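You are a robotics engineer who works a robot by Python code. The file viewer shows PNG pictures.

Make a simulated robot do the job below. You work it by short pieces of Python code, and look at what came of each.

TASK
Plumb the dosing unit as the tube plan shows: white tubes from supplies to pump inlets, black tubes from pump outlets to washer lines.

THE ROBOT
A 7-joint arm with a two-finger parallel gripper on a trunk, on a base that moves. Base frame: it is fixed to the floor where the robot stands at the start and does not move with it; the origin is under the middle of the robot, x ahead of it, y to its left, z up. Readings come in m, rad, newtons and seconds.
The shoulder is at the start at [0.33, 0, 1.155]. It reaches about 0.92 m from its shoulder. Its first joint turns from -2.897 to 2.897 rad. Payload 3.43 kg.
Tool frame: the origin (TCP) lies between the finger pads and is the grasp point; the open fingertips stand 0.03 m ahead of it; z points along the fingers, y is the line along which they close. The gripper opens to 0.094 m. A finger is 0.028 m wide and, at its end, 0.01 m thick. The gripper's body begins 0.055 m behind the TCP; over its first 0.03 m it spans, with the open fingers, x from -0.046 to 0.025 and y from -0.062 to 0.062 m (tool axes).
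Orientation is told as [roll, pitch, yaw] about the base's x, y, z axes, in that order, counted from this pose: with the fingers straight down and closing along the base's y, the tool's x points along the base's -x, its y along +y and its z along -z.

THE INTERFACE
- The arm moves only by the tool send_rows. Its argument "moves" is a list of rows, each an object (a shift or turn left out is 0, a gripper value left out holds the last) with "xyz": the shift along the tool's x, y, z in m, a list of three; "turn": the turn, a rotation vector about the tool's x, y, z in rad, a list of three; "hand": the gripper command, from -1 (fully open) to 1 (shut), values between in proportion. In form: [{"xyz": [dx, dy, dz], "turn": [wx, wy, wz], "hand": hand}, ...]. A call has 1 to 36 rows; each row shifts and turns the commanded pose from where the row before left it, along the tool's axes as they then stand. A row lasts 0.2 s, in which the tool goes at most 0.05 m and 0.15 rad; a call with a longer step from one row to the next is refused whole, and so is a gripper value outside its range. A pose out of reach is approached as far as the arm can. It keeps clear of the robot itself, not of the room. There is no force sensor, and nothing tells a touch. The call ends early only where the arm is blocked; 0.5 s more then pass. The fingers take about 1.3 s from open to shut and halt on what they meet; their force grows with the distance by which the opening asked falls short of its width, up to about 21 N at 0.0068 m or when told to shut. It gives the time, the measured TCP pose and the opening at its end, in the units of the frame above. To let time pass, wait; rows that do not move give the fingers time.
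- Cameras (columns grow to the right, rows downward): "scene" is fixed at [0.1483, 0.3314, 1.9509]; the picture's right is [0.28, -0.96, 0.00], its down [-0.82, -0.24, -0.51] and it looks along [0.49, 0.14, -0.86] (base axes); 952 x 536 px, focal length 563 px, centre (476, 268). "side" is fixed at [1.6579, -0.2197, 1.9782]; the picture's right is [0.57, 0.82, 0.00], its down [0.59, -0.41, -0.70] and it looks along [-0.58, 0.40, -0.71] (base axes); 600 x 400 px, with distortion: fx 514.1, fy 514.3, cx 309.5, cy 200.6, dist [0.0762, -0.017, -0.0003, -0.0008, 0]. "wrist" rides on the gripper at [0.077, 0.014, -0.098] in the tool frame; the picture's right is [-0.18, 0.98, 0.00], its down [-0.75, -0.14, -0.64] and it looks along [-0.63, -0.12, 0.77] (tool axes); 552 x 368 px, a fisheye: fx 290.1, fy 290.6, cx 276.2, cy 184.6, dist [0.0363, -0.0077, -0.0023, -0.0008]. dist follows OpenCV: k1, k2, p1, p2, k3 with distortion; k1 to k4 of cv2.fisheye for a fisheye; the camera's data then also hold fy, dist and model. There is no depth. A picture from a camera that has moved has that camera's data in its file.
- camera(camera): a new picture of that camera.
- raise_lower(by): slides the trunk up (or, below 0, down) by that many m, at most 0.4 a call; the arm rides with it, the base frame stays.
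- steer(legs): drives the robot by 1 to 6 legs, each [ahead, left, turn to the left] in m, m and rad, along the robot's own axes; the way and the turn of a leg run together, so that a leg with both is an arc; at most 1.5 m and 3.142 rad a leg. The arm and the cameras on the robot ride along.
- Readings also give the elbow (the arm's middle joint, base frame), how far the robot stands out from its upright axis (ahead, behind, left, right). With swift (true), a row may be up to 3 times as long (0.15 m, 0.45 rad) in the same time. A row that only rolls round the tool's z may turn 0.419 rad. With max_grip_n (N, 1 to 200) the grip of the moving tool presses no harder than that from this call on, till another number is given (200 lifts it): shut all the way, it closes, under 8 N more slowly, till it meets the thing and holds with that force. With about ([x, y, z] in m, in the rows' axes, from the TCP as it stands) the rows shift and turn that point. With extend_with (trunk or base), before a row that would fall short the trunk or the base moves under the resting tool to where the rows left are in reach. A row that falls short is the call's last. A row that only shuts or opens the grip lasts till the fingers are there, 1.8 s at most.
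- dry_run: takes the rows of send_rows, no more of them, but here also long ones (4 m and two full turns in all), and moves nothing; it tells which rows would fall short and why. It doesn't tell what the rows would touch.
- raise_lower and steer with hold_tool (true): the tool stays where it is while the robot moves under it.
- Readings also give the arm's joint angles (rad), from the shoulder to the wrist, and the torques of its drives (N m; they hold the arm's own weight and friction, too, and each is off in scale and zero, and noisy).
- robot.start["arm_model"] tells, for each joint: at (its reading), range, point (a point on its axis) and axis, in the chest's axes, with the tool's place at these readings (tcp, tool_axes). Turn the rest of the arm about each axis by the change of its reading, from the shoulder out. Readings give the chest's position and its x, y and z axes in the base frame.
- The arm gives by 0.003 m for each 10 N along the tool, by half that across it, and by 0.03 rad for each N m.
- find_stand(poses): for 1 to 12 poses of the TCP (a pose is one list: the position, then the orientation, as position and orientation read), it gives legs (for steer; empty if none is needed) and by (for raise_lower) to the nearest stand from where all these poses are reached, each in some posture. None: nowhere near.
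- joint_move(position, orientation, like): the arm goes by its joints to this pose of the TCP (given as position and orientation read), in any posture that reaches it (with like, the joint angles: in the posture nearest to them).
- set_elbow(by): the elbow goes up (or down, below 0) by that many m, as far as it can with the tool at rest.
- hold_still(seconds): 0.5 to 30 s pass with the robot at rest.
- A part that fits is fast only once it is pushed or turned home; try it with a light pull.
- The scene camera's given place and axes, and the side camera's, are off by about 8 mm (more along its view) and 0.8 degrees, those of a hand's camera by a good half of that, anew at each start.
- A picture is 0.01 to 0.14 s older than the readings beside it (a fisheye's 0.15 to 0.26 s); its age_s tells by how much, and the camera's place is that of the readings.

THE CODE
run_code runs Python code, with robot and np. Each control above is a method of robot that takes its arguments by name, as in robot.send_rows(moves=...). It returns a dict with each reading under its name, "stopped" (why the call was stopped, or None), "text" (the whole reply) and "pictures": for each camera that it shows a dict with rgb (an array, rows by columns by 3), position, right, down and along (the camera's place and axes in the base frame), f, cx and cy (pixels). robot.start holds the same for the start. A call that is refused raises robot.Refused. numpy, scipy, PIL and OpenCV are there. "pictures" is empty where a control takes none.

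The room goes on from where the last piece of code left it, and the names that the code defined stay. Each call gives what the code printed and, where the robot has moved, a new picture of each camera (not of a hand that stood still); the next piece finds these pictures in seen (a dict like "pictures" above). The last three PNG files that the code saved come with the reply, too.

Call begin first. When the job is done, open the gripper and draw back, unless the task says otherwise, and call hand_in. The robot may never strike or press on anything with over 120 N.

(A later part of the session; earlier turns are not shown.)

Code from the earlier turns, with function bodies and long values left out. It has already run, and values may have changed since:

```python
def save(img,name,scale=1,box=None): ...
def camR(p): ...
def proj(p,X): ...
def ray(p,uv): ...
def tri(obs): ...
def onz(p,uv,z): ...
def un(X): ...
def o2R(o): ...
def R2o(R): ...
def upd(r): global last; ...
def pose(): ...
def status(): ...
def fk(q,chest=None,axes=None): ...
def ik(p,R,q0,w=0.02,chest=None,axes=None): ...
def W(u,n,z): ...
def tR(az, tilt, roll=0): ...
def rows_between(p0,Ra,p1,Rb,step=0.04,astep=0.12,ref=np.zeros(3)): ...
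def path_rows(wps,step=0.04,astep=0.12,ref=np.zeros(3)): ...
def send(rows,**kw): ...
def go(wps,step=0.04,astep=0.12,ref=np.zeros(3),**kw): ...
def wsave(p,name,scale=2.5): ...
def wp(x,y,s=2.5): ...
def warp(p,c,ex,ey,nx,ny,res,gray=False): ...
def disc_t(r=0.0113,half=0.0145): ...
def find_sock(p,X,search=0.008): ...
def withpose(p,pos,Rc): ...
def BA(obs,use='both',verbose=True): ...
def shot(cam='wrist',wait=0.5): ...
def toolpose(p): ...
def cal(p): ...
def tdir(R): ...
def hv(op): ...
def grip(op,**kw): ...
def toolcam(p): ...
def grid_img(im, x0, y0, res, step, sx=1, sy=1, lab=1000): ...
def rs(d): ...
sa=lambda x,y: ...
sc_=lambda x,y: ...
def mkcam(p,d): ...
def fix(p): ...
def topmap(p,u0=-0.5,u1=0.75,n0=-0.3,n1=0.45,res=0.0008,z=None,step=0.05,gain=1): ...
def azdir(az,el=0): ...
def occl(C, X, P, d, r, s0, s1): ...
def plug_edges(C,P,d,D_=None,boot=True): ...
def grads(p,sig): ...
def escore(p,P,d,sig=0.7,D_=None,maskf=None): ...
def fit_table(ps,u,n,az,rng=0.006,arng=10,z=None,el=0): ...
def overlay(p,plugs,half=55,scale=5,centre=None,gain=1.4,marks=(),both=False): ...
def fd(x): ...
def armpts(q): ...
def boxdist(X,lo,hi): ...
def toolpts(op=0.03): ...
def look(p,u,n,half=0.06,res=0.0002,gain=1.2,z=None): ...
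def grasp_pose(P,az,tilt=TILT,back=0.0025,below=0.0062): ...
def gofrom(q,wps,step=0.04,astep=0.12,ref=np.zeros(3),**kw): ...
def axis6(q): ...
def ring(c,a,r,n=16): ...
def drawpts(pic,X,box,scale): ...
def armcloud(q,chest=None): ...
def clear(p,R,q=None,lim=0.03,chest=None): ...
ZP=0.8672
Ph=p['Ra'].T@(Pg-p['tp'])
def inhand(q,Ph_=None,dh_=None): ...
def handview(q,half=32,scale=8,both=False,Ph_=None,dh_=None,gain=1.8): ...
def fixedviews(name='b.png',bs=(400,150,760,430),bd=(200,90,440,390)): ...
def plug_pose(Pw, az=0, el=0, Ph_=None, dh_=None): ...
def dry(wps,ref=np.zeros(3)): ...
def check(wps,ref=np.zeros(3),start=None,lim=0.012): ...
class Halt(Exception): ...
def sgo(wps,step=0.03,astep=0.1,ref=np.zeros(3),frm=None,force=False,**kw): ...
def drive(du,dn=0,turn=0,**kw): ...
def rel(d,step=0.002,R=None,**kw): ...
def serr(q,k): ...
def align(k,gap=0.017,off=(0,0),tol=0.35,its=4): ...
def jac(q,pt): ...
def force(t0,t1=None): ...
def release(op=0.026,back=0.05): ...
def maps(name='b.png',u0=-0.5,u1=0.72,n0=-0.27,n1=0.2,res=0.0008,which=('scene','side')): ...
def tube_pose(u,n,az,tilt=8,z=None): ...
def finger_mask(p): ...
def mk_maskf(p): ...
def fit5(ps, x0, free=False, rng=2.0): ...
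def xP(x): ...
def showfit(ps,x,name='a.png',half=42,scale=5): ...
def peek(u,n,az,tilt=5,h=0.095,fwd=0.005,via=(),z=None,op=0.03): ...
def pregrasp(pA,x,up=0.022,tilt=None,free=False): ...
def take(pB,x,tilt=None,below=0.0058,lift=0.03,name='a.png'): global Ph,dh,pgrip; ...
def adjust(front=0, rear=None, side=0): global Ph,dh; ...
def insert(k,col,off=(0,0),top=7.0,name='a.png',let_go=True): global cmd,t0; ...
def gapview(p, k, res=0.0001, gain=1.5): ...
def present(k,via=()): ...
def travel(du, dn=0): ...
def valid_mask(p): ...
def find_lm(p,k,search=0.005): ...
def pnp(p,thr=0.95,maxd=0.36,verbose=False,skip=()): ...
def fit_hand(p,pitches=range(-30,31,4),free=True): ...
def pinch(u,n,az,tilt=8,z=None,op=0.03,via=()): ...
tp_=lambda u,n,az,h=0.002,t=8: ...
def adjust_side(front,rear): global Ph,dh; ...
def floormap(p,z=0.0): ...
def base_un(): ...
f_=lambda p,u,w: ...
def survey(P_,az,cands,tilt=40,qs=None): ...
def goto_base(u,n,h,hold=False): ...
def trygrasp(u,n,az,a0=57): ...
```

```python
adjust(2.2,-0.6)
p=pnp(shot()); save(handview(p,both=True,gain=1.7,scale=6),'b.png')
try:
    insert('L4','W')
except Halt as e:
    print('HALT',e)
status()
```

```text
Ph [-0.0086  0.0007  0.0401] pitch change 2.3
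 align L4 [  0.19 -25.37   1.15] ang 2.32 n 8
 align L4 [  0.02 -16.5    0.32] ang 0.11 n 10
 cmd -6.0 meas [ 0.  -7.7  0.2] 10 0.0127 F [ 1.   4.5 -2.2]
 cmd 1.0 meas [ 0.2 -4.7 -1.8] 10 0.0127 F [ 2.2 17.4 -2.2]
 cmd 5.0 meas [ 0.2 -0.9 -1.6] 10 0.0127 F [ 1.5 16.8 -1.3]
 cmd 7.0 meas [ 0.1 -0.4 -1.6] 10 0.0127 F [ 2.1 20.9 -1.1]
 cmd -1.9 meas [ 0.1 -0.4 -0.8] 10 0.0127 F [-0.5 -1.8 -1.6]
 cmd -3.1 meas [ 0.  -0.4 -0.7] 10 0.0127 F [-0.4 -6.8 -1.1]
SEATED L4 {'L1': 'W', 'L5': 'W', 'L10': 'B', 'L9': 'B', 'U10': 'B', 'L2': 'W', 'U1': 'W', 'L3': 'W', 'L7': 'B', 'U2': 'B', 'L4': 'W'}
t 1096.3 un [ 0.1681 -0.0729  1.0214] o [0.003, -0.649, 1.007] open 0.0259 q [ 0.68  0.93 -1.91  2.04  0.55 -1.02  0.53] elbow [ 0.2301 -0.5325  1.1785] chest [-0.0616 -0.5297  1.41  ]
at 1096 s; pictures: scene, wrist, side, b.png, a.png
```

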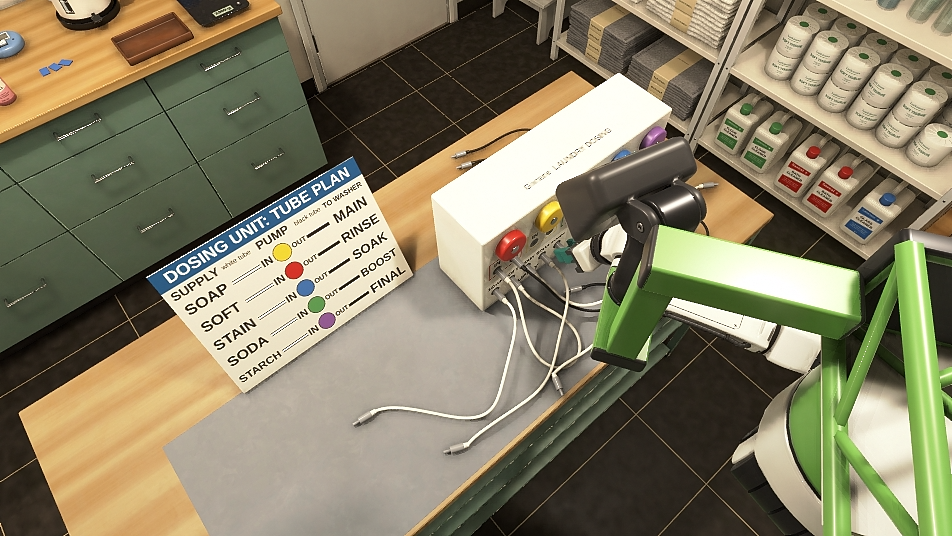

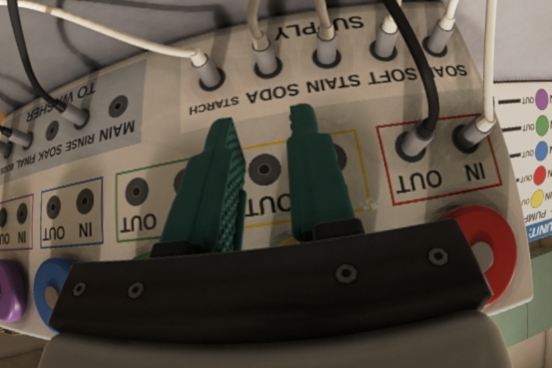

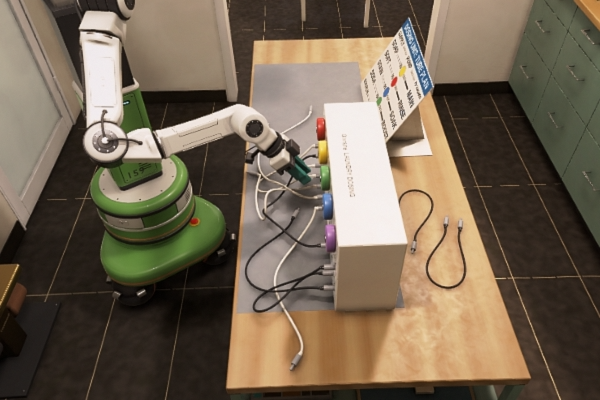

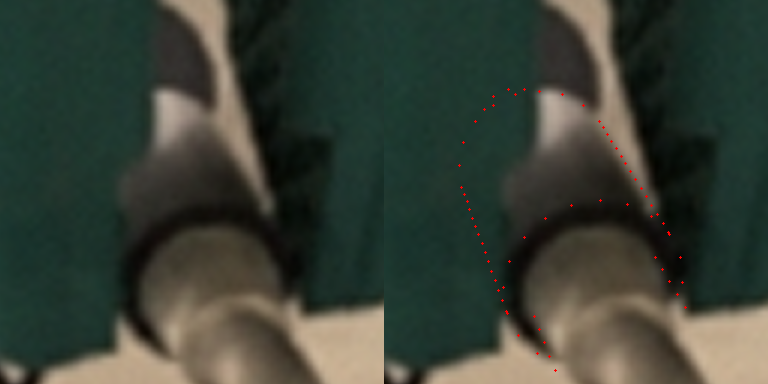

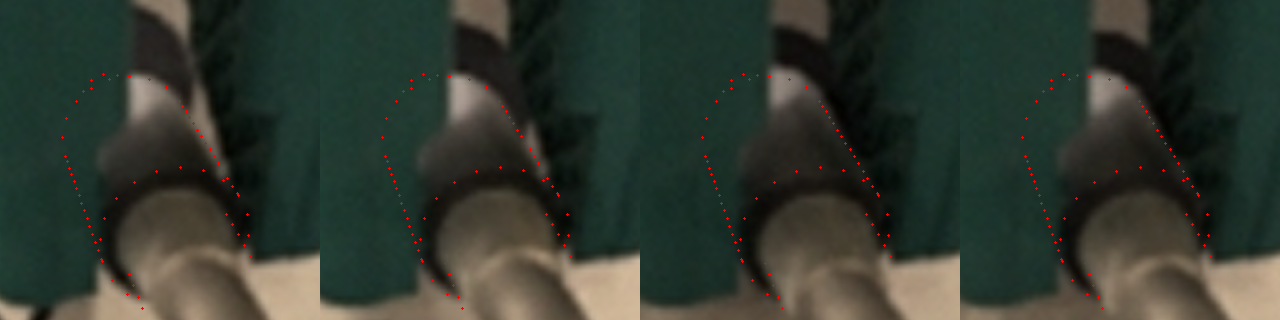

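```python
try:
    sgo([(W(0.16,-0.13,1.10),tR(0,20))]); drive(-0.36)
    pA=peek(-0.235,-0.19,78,via=[(W(-0.21,-0.17,1.06),tR(45,10))])
    save(look(pA,-0.235,-0.19,half=0.07,res=0.0002),'a.png')
except Halt as e: print('HALT',e)
status()
```

```text
t 1106.0 un [-0.241  -0.1876  0.9613] o [0.003, -0.086, 2.368] open 0.0299 q [ 0.5   1.27 -2.13  2.12  1.06 -1.22 -0.6 ] elbow [-0.076  -0.4788  1.2811] chest [-0.4224 -0.5321  1.4085]
at 1106 s; pictures: scene, wrist, side, a.png
```

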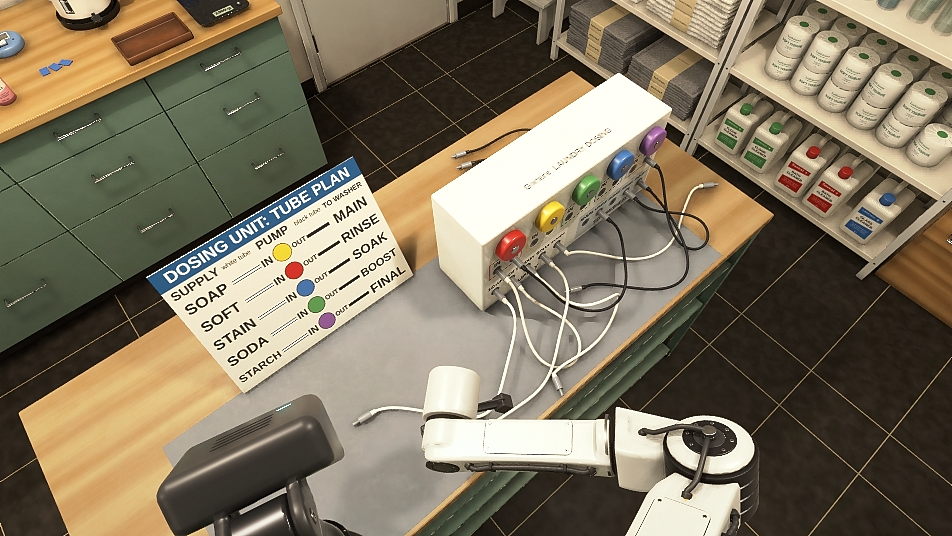

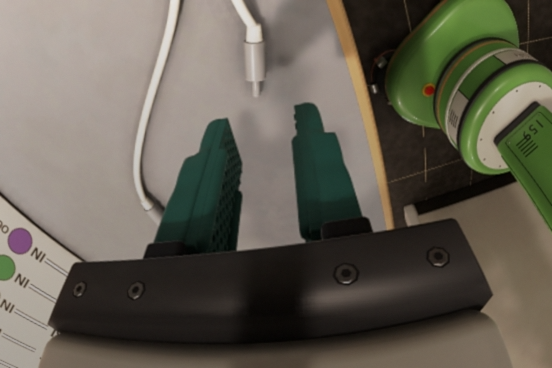

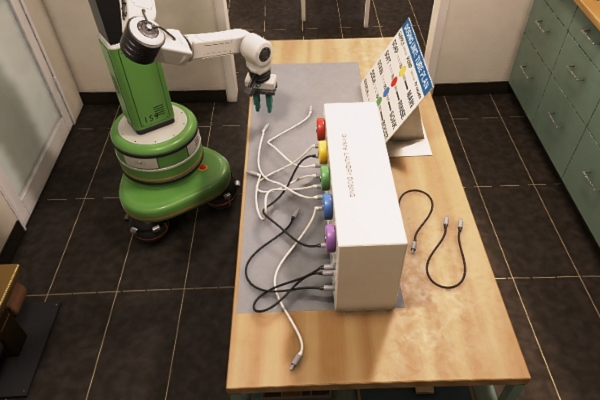

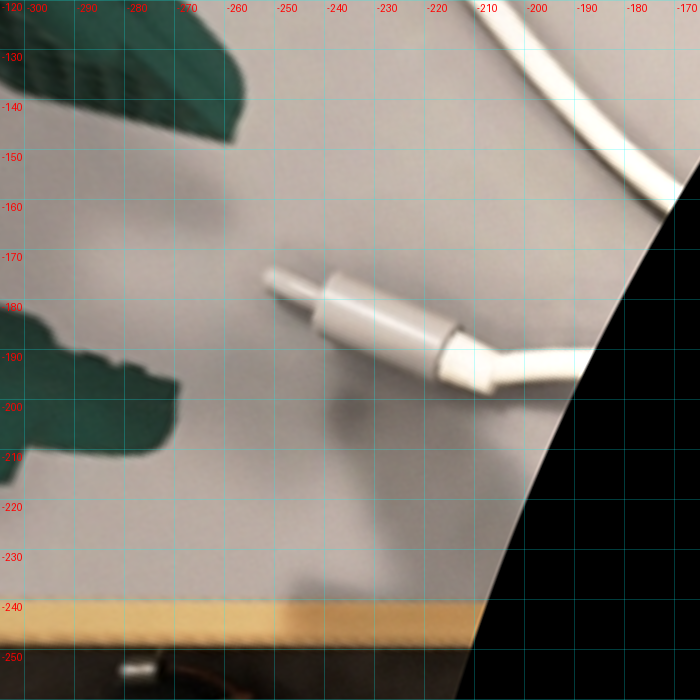

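```python
try:
    f=fit_table([pA],-0.238,-0.181,66,0.003,5); print(f)
    pB,x=pregrasp(pA,[f[0]*1000,f[1]*1000,ZP*1000,f[2],0])
except Halt as e: print('HALT',e)
status()
```

```text
(np.float64(-0.2386023874809543), np.float64(-0.18135340354285875), np.float64(68.66103474555398), np.float64(0.12768690980776473))
fit2 [-238.7 -182.   867.2   67.9    0.7] 0.124
t 1108.4 un [-0.208  -0.1934  0.9157] o [-0.004, -0.697, 2.21] open 0.0299 q [ 0.74  1.08 -2.    1.77  1.68 -0.99 -1.28] elbow [-0.1033 -0.554   1.2178] chest [-0.4224 -0.5322  1.4082]
at 1108 s; pictures: scene, wrist, side, a.png
```

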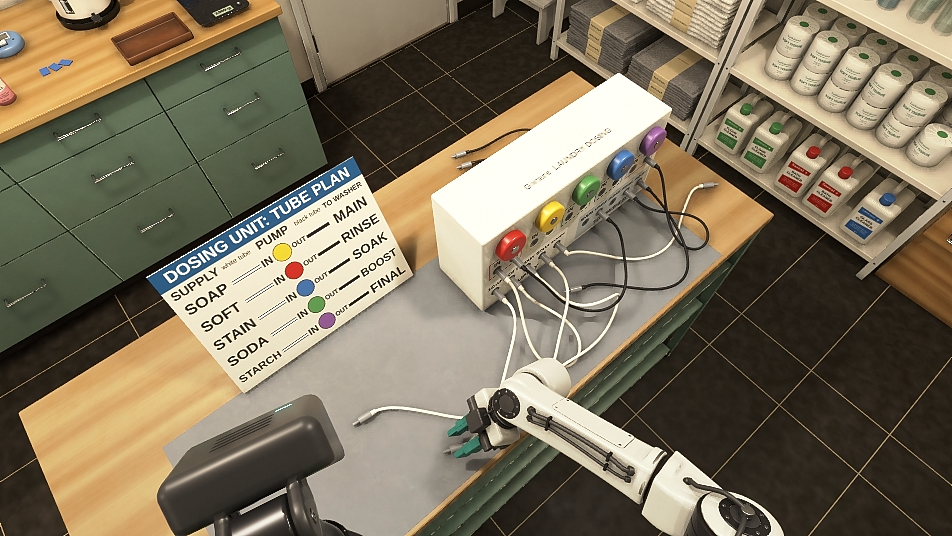

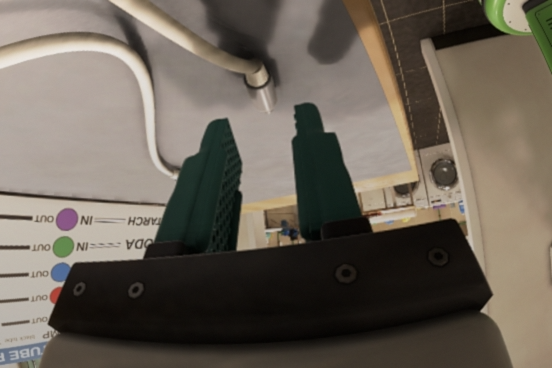

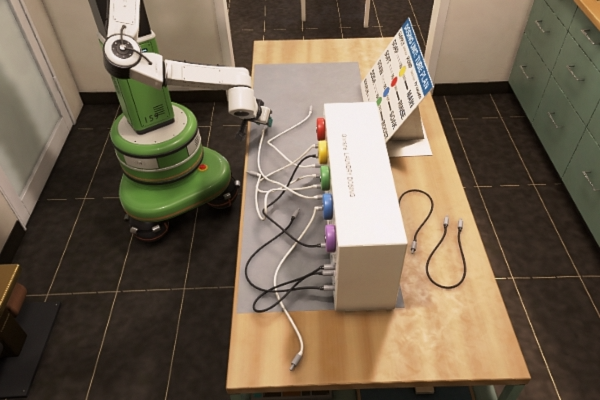

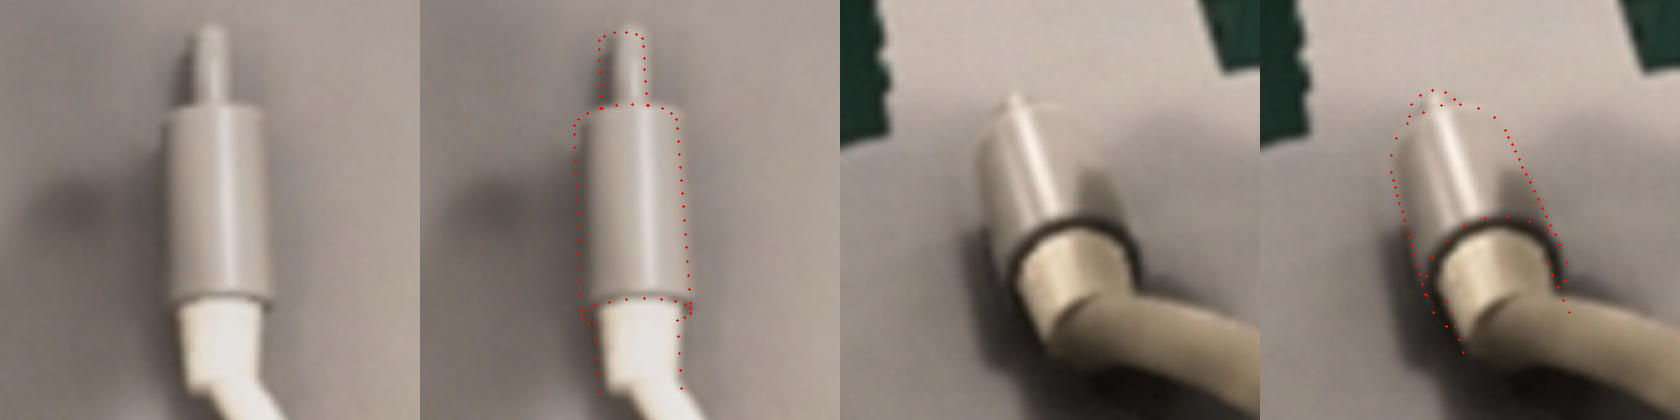

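```python
try:
    x=np.array([-238.5,-181.4,867.2,66.8,0.4])
    p=take(pB,x,below=0.0062,name='b.png')
    sgo([plug_pose(W(-0.21,-0.17,0.97),60),plug_pose(W(-0.13,-0.15,1.05),40,3)],step=0.015,astep=0.07,ref=Ph)
    drive(0.16)
    sgo([plug_pose(W(0.06,-0.125,1.09),15,5)],step=0.015,astep=0.07,ref=Ph)
    drive(0.17)
    status()
    fixedviews('a.png',bs=(380,180,740,500),bd=(200,80,400,280))
except Halt as e: print('HALT',e)
```

```text
Ph [-0.0093  0.0003  0.0404] dh [-0.7715 -0.0001  0.6363]
opening 0.0128
t 1123.1 un [ 0.2437 -0.1583  1.1114] o [0.005, -0.774, 1.271] open 0.0128 q [ 0.97  1.27 -1.81  2.13  1.26 -0.76 -0.1 ] elbow [ 0.2454 -0.638   1.2895] chest [-0.0911 -0.5312  1.4076]
at 1123 s; pictures: scene, wrist, side, b.png, a.png
```

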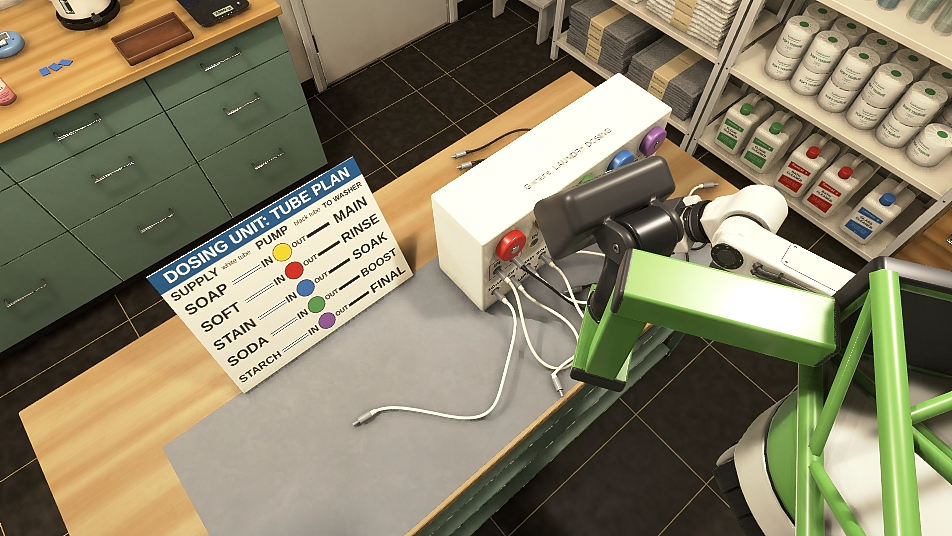

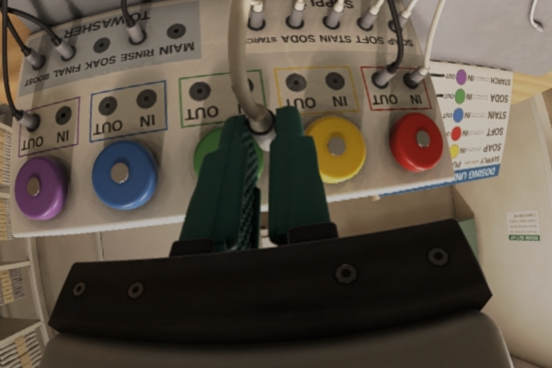

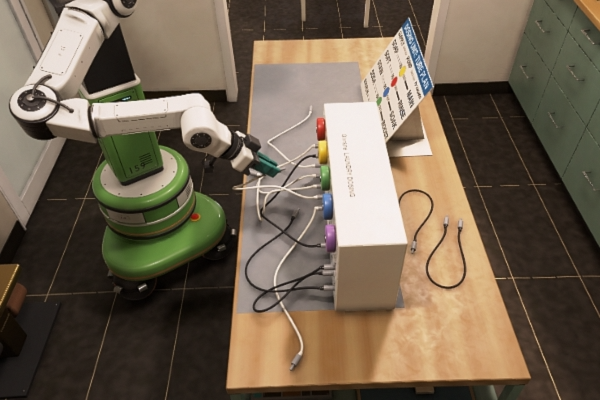

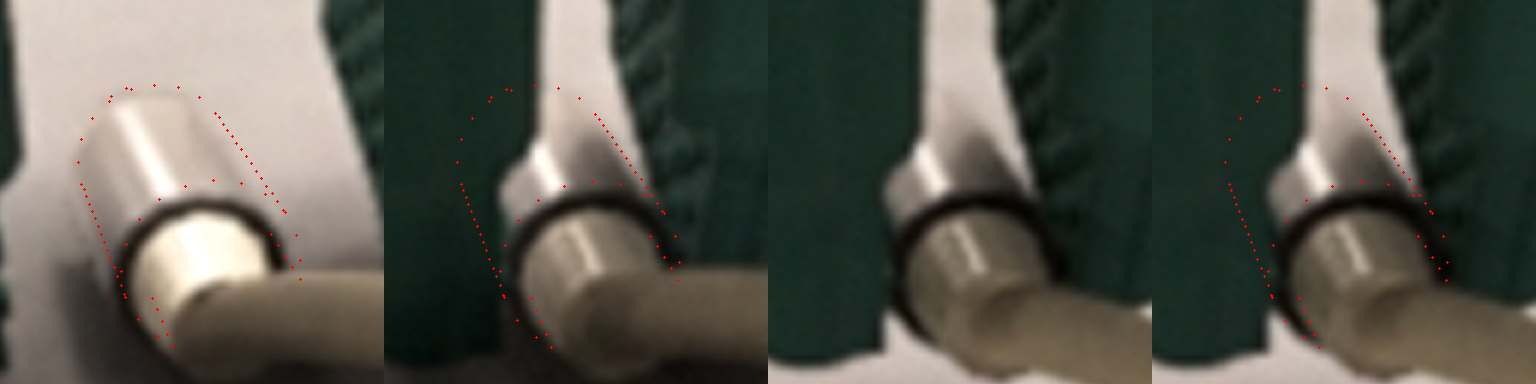

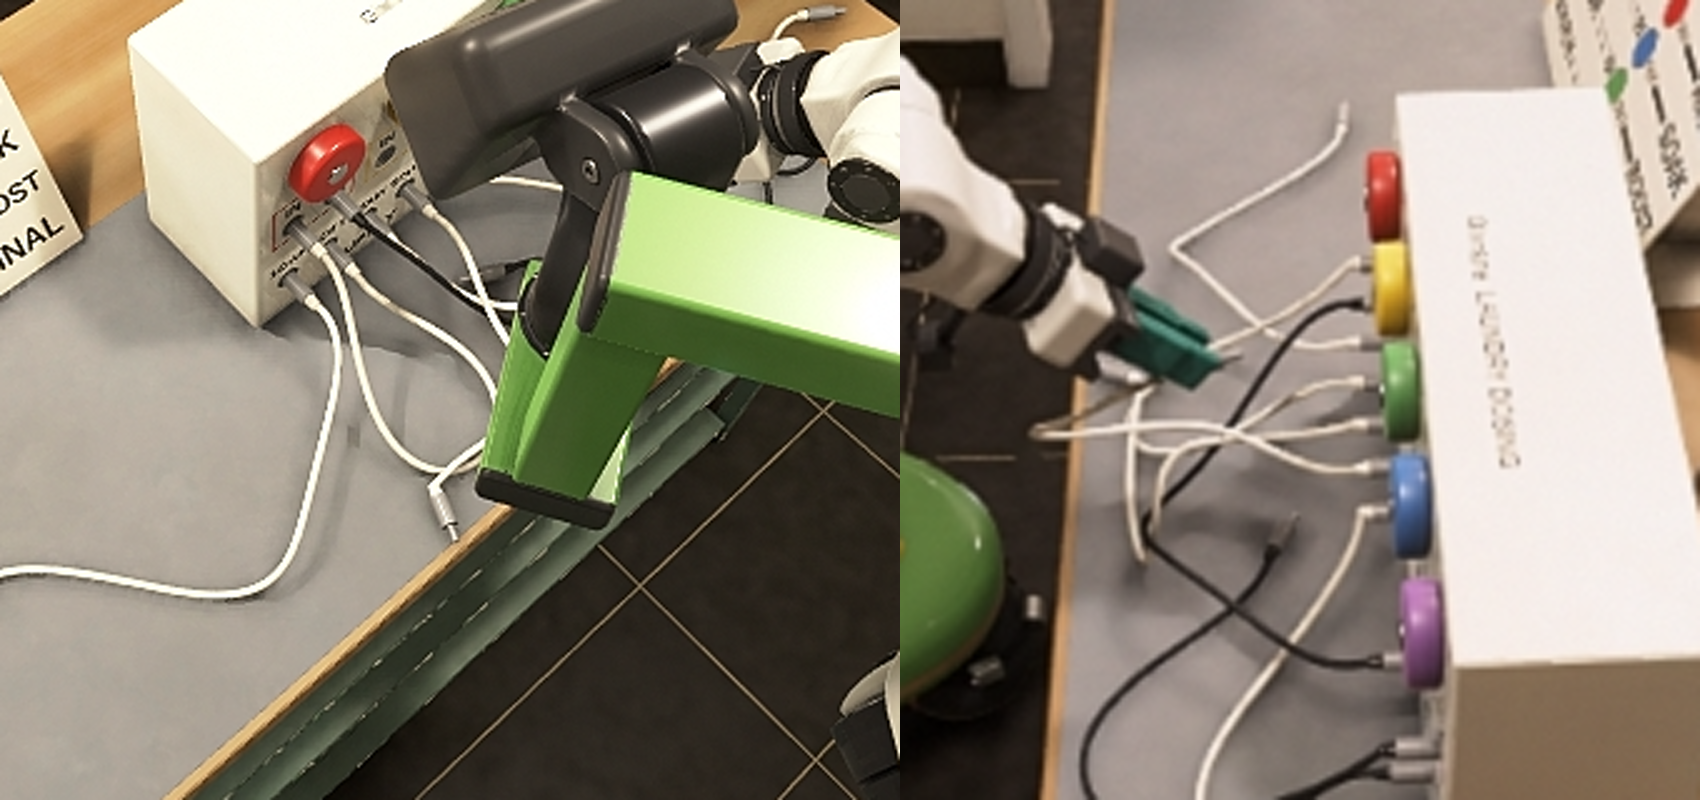

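```python
try:
    drive(0.12,hold_tool=True)
    p=present('U5',via=[plug_pose(W(0.235,-0.10,1.04),0,0)])
except Halt as e: print('HALT',e)
```

```text
pnp 21 [-0.  -0.6 -0.3  0.   0.8  1.5] rms 0.05
t 1129.5 un [ 0.2354 -0.0577  1.0219] o [-0.004, -0.688, 1.011] open 0.0128 q [ 0.66  0.83 -1.87  2.04  0.47 -1.06  0.51] elbow [ 0.2966 -0.5246  1.1504] chest [ 0.0281 -0.5316  1.4089]
at 1130 s; pictures: scene, wrist, side, a.png
```

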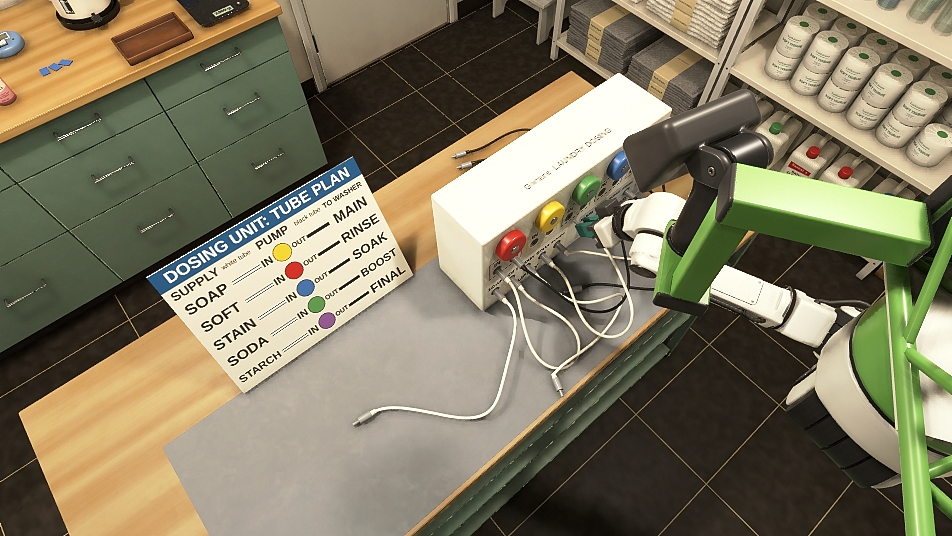

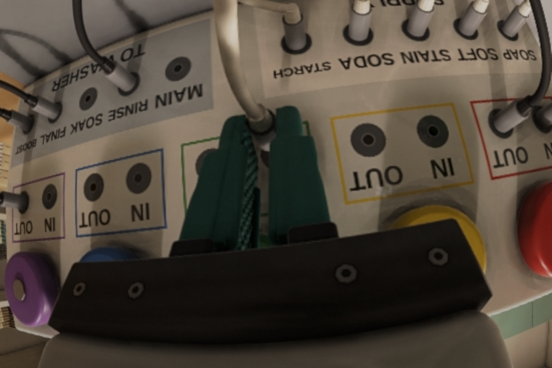

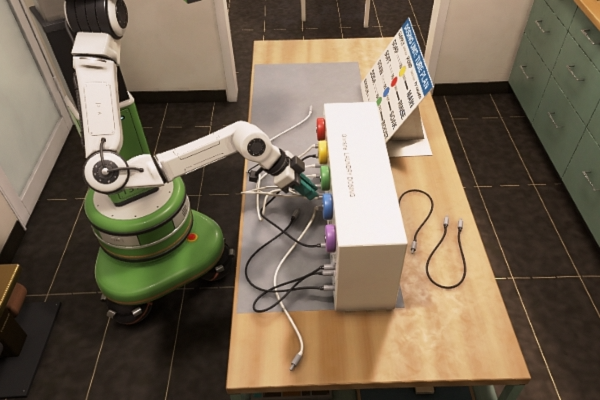

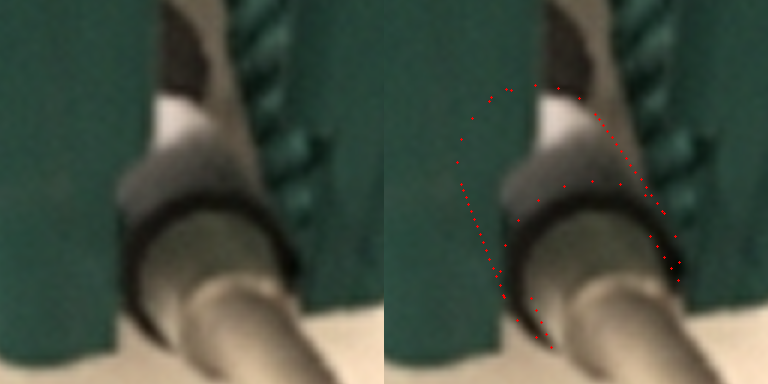

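```python
adjust(-1.3,-1.8)
p=pnp(shot()); save(handview(p,both=True,gain=1.7,scale=6),'b.png')
try:
    insert('U5','W')
except Halt as e:
    print('HALT',e)
status()
```

```text
Ph [-0.0088  0.0007  0.041 ] pitch change -0.8
 align U5 [  0.83 -25.48  -0.84] ang 0.89 n 21
 align U5 [ -0.23 -17.21   0.39] ang 0.22 n 21
 align U5 [  0.73 -16.24  -0.15] ang 0.41 n 21
 align U5 [ -0.85 -17.38   0.25] ang 0.2 n 21
 cmd -6.0 meas [-0.1 -8.   0.3] 21 0.0128 F [-1.6  2.2  0.9]
 cmd 1.0 meas [-0.1 -4.6  0.3] 19 0.0128 F [-0.9 13.1 -0.5]
 cmd 5.0 meas [-0.1 -0.1 -0.4] 21 0.0128 F [-0.4 13.6 -0.8]
 cmd 7.0 meas [-0.1 -0.1 -0.5] 21 0.0128 F [-0.2 19.3 -1.8]
 cmd -1.6 meas [-0.2 -0.2 -0.2] 19 0.0128 F [-1.8 -4.  -0.6]
SEATED U5 {'L1': 'W', 'L5': 'W', 'L10': 'B', 'L9': 'B', 'U10': 'B', 'L2': 'W', 'U1': 'W', 'L3': 'W', 'L7': 'B', 'U2': 'B', 'L4': 'W', 'U5': 'W'}
t 1144.8 un [ 0.2352 -0.0767  1.0974] o [-0.01, -0.707, 1.018] open 0.0258 q [ 0.69  0.92 -1.8   2.23  0.55 -1.2   0.56] elbow [ 0.3207 -0.5341  1.1787] chest [ 0.028  -0.533   1.4076]
at 1145 s; pictures: scene, wrist, side, b.png, a.png
```

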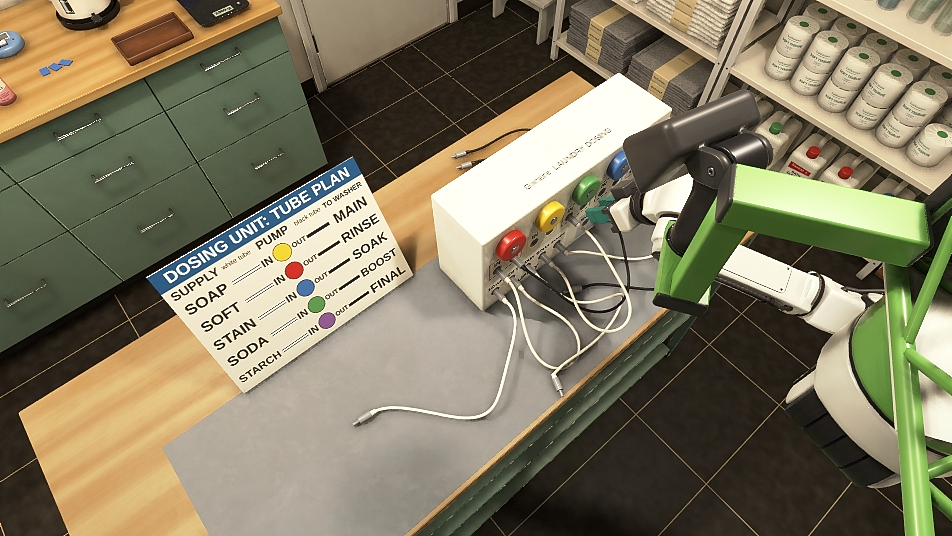

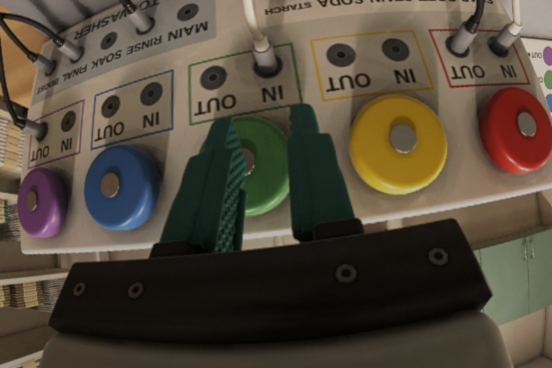

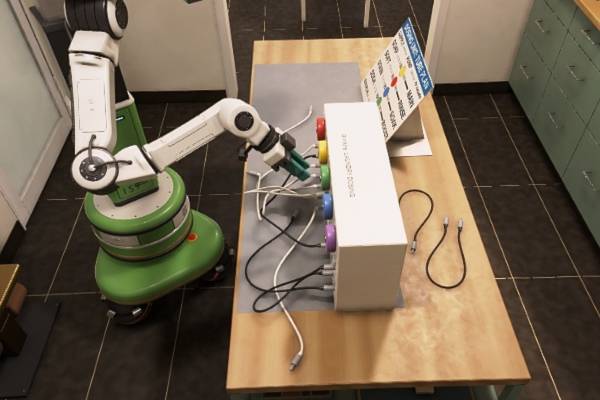

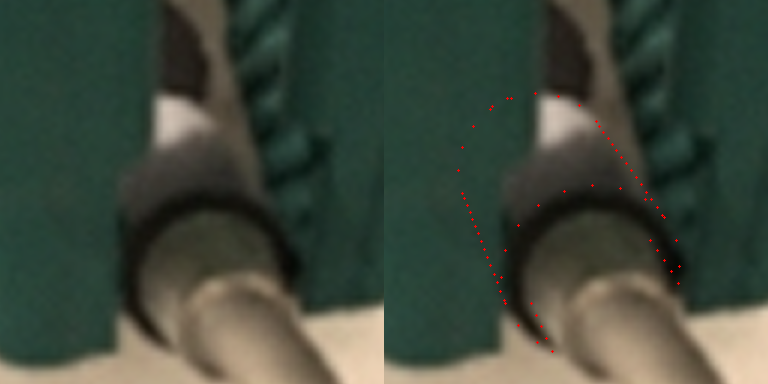

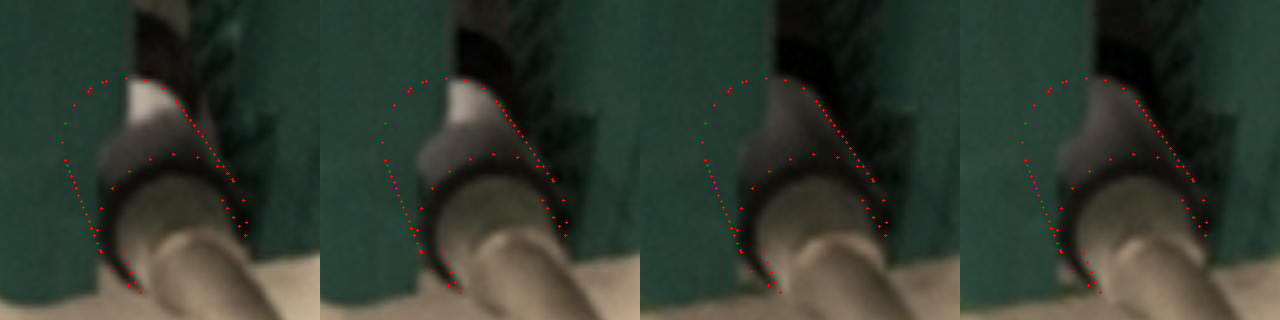

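```python
try:
    sgo([(W(0.235,-0.14,1.13),tR(0,20))]); drive(-0.56)
    pA=peek(-0.335,-0.028,92,via=[(W(-0.31,-0.07,1.08),tR(50,10))])
    save(look(pA,-0.335,-0.028,half=0.06,res=0.0002),'a.png')
except Halt as e: print('HALT',e)
status()
```

```text
t 1155.3 un [-0.3414 -0.0278  0.9619] o [-0.002, -0.086, 2.617] open 0.0296 q [ 0.1   1.2  -1.84  1.57  1.26 -1.27 -1.07] elbow [-0.2414 -0.3459  1.2704] chest [-0.5332 -0.5313  1.4097]
at 1155 s; pictures: scene, wrist, side, a.png
```

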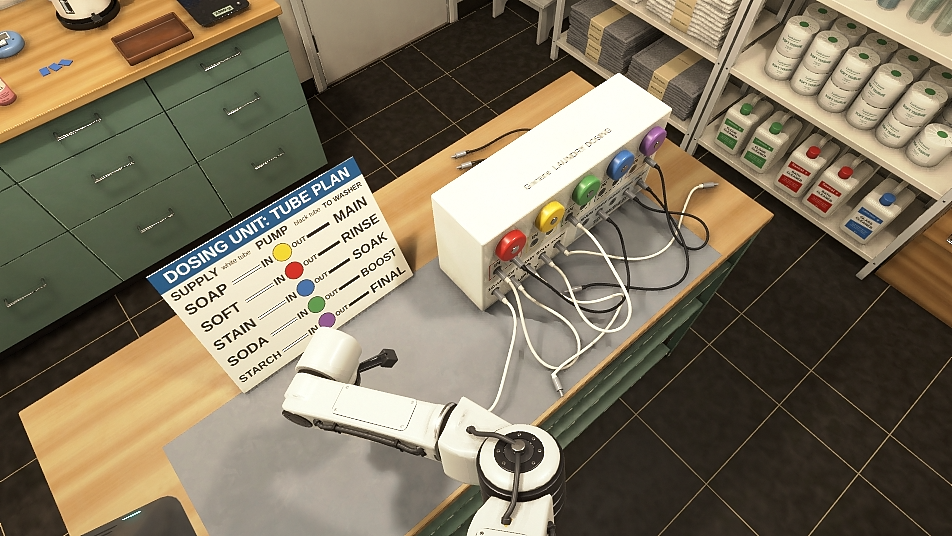

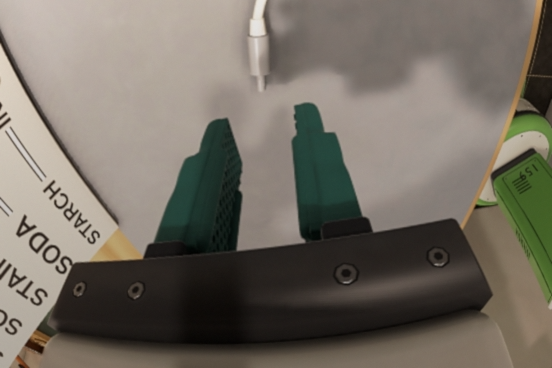

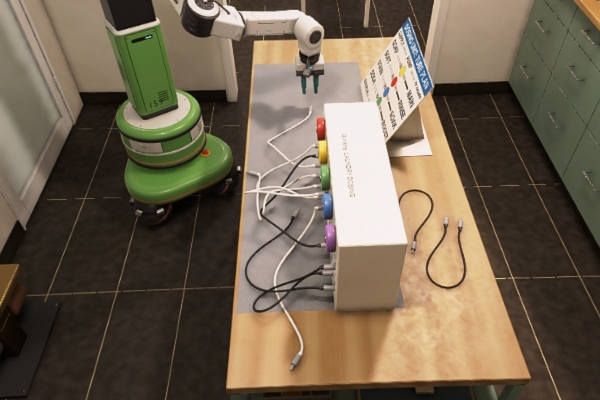

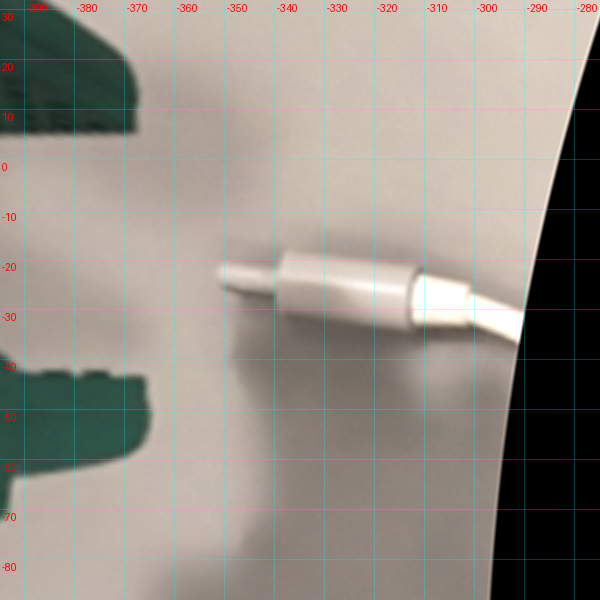

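```python
try:
    f=fit_table([pA],-0.337,-0.025,84,0.003,5); print(f)
    pB,x=pregrasp(pA,[f[0]*1000,f[1]*1000,ZP*1000,f[2],0])
except Halt as e: print('HALT',e)
status()
```

```text
(np.float64(-0.3368336553887858), np.float64(-0.024609904786356773), np.float64(83.62081578592421), np.float64(0.12465886177072756))
fit2 [-337.9  -24.6  866.8   83.    -0.2] 0.143
t 1157.7 un [-0.3045 -0.0282  0.9142] o [0.005, -0.697, 2.46] open 0.0296 q [ 0.03  1.01 -1.48  0.92  1.78 -1.35 -1.71] elbow [-0.2787 -0.341   1.2147] chest [-0.5331 -0.5312  1.4097]
at 1158 s; pictures: scene, wrist, side, a.png
```

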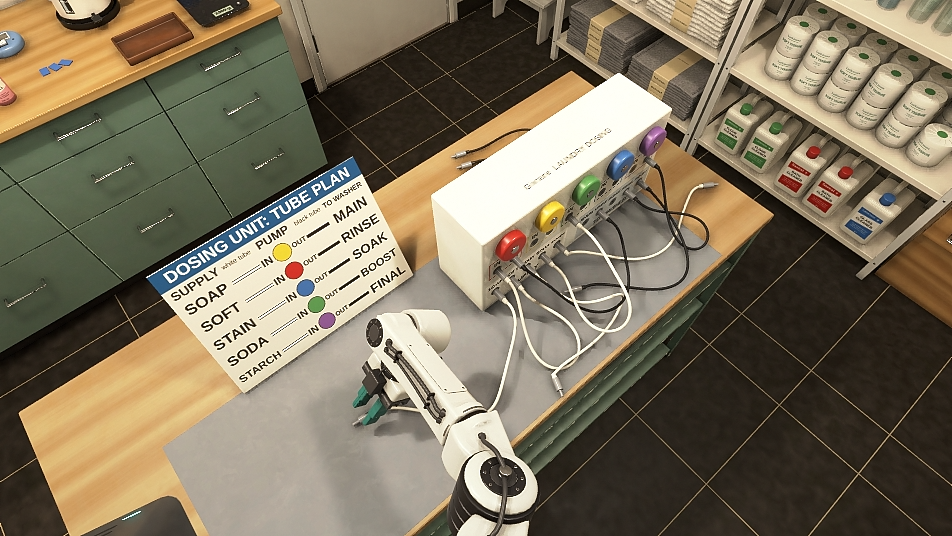

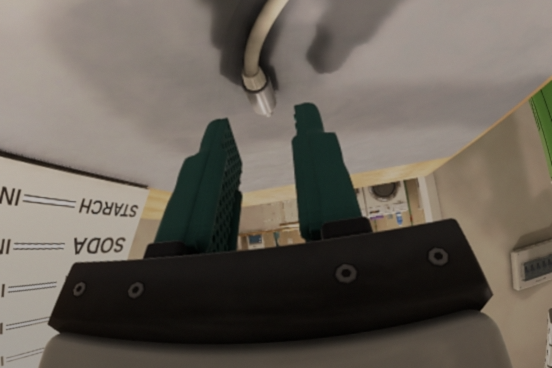

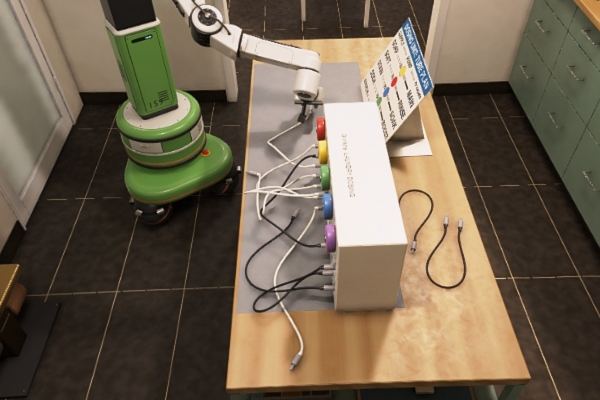

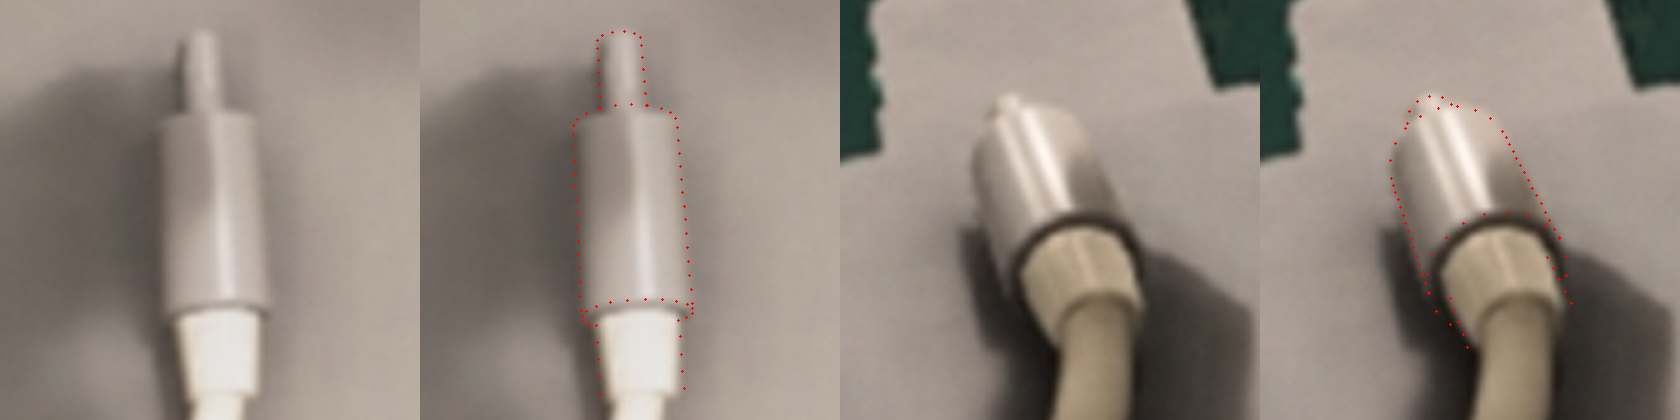

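```python
try:
    x=np.array([-337.3,-24.5,867.0,83,0.3])
    p=take(pB,x,below=0.0062,name='b.png')
    sgo([plug_pose(W(-0.31,-0.06,0.97),75),plug_pose(W(-0.24,-0.13,1.04),40,3)],step=0.015,astep=0.07,ref=Ph)
    drive(0.17)
    sgo([plug_pose(W(-0.10,-0.14,1.08),10,5)],step=0.015,astep=0.07,ref=Ph)
    drive(0.23)
    status()
    p=present('U3',via=[plug_pose(W(0.135,-0.10,1.05),0,0)])
except Halt as e: print('HALT',e)
```

```text
Ph [-0.0083  0.0012  0.0411] dh [-0.7664 -0.0053  0.6423]
opening 0.0129
t 1172.3 un [ 0.1348 -0.1765  1.1027] o [0.003, -0.784, 1.182] open 0.0128 q [ 1.11  0.94 -1.82  2.33  0.92 -1.06  0.04] elbow [ 0.1333 -0.6534  1.1798] chest [-0.1344 -0.5328  1.4069]
pnp 9 [-0.3 -0.7 -0.  -0.7  0.3 -0.2] rms 0.06
t 1176.6 un [ 0.1373 -0.0588  1.0228] o [-0.003, -0.701, 1.01] open 0.0128 q [ 0.7   0.79 -1.73  1.95  0.61 -1.05  0.28] elbow [ 0.1271 -0.5296  1.1422] chest [-0.1345 -0.5317  1.4072]
at 1177 s; pictures: scene, wrist, side, b.png, a.png
```

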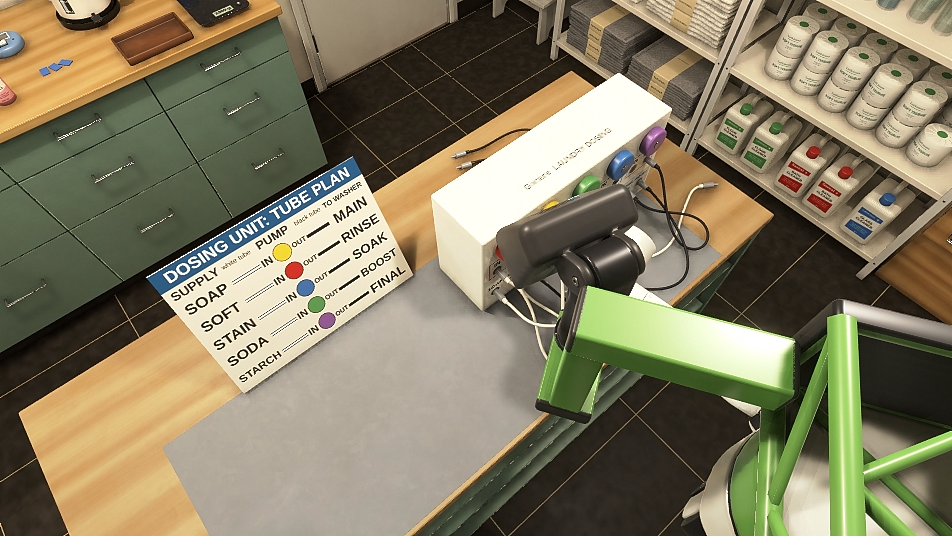

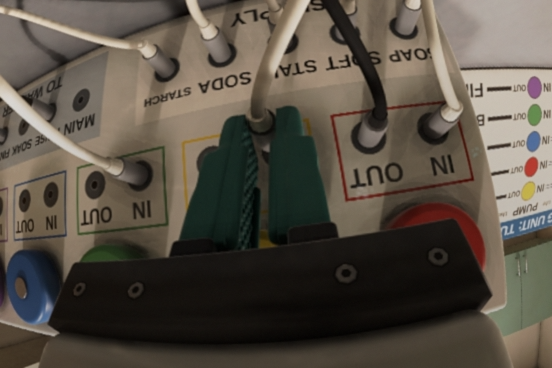

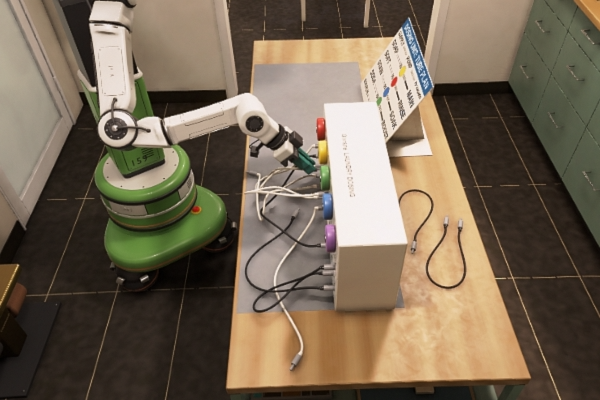

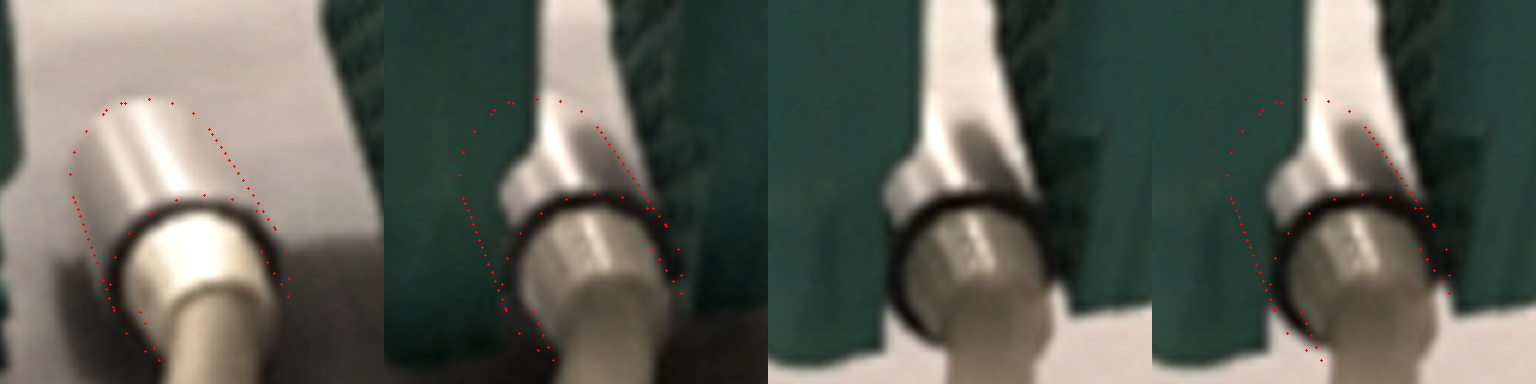

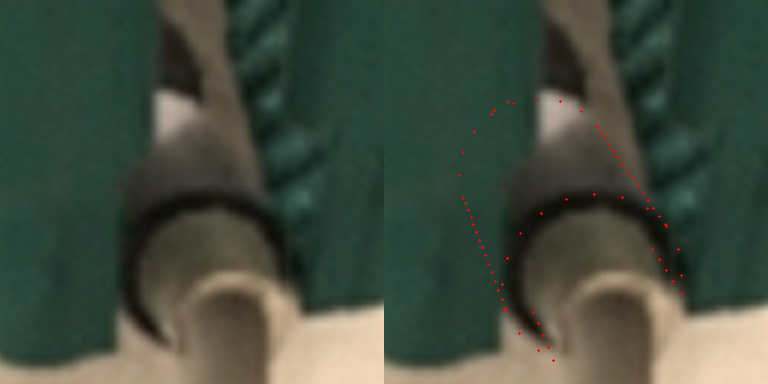

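```python
adjust(1.5,0.2)
p=pnp(shot()); save(handview(p,both=True,gain=1.7,scale=6),'b.png')
try:
    insert('U3','W')
except Halt as e:
    print('HALT',e)
status()
```

```text
Ph [-0.0089  0.0007  0.0405] pitch change 0.6
 align U3 [  1.47 -26.42   1.35] ang 0.7 n 9
 align U3 [  0.46 -16.88  -0.16] ang 0.09 n 10
 align U3 [  0.35 -16.93  -0.19] ang 0.09 n 10
 cmd -6.0 meas [-0.3 -7.3  0.1] 10 0.0128 F [ 0.2  4.2 -0.6]
 cmd 1.0 meas [ 0.2 -2.7 -0.3] 10 0.0128 F [ 1.3 13.9 -2.2]
 cmd 5.0 meas [ 0.1 -0.9 -0.4] 10 0.0128 F [ 2.  18.1 -2.7]
 cmd 7.0 meas [ 0.1 -0.2 -0.7] 10 0.0128 F [ 3.5 22.6 -2.3]
 cmd -1.7 meas [ 0.  -0.3 -0.3] 10 0.0128 F [-1.6 -1.9 -1.1]
 cmd -2.9 meas [-0.  -0.3 -0.3] 10 0.0128 F [-2.  -6.5 -0.7]
SEATED U3 {'L1': 'W', 'L5': 'W', 'L10': 'B', 'L9': 'B', 'U10': 'B', 'L2': 'W', 'U1': 'W', 'L3': 'W', 'L7': 'B', 'U2': 'B', 'L4': 'W', 'U5': 'W', 'U3': 'W'}
t 1191.7 un [ 0.1359 -0.0743  1.0976] o [0.007, -0.687, 1.006] open 0.0256 q [ 0.71  0.88 -1.64  2.12  0.72 -1.21  0.34] elbow [ 0.1526 -0.5365  1.169 ] chest [-0.1347 -0.5327  1.4086]
at 1192 s; pictures: scene, wrist, side, b.png, a.png
```

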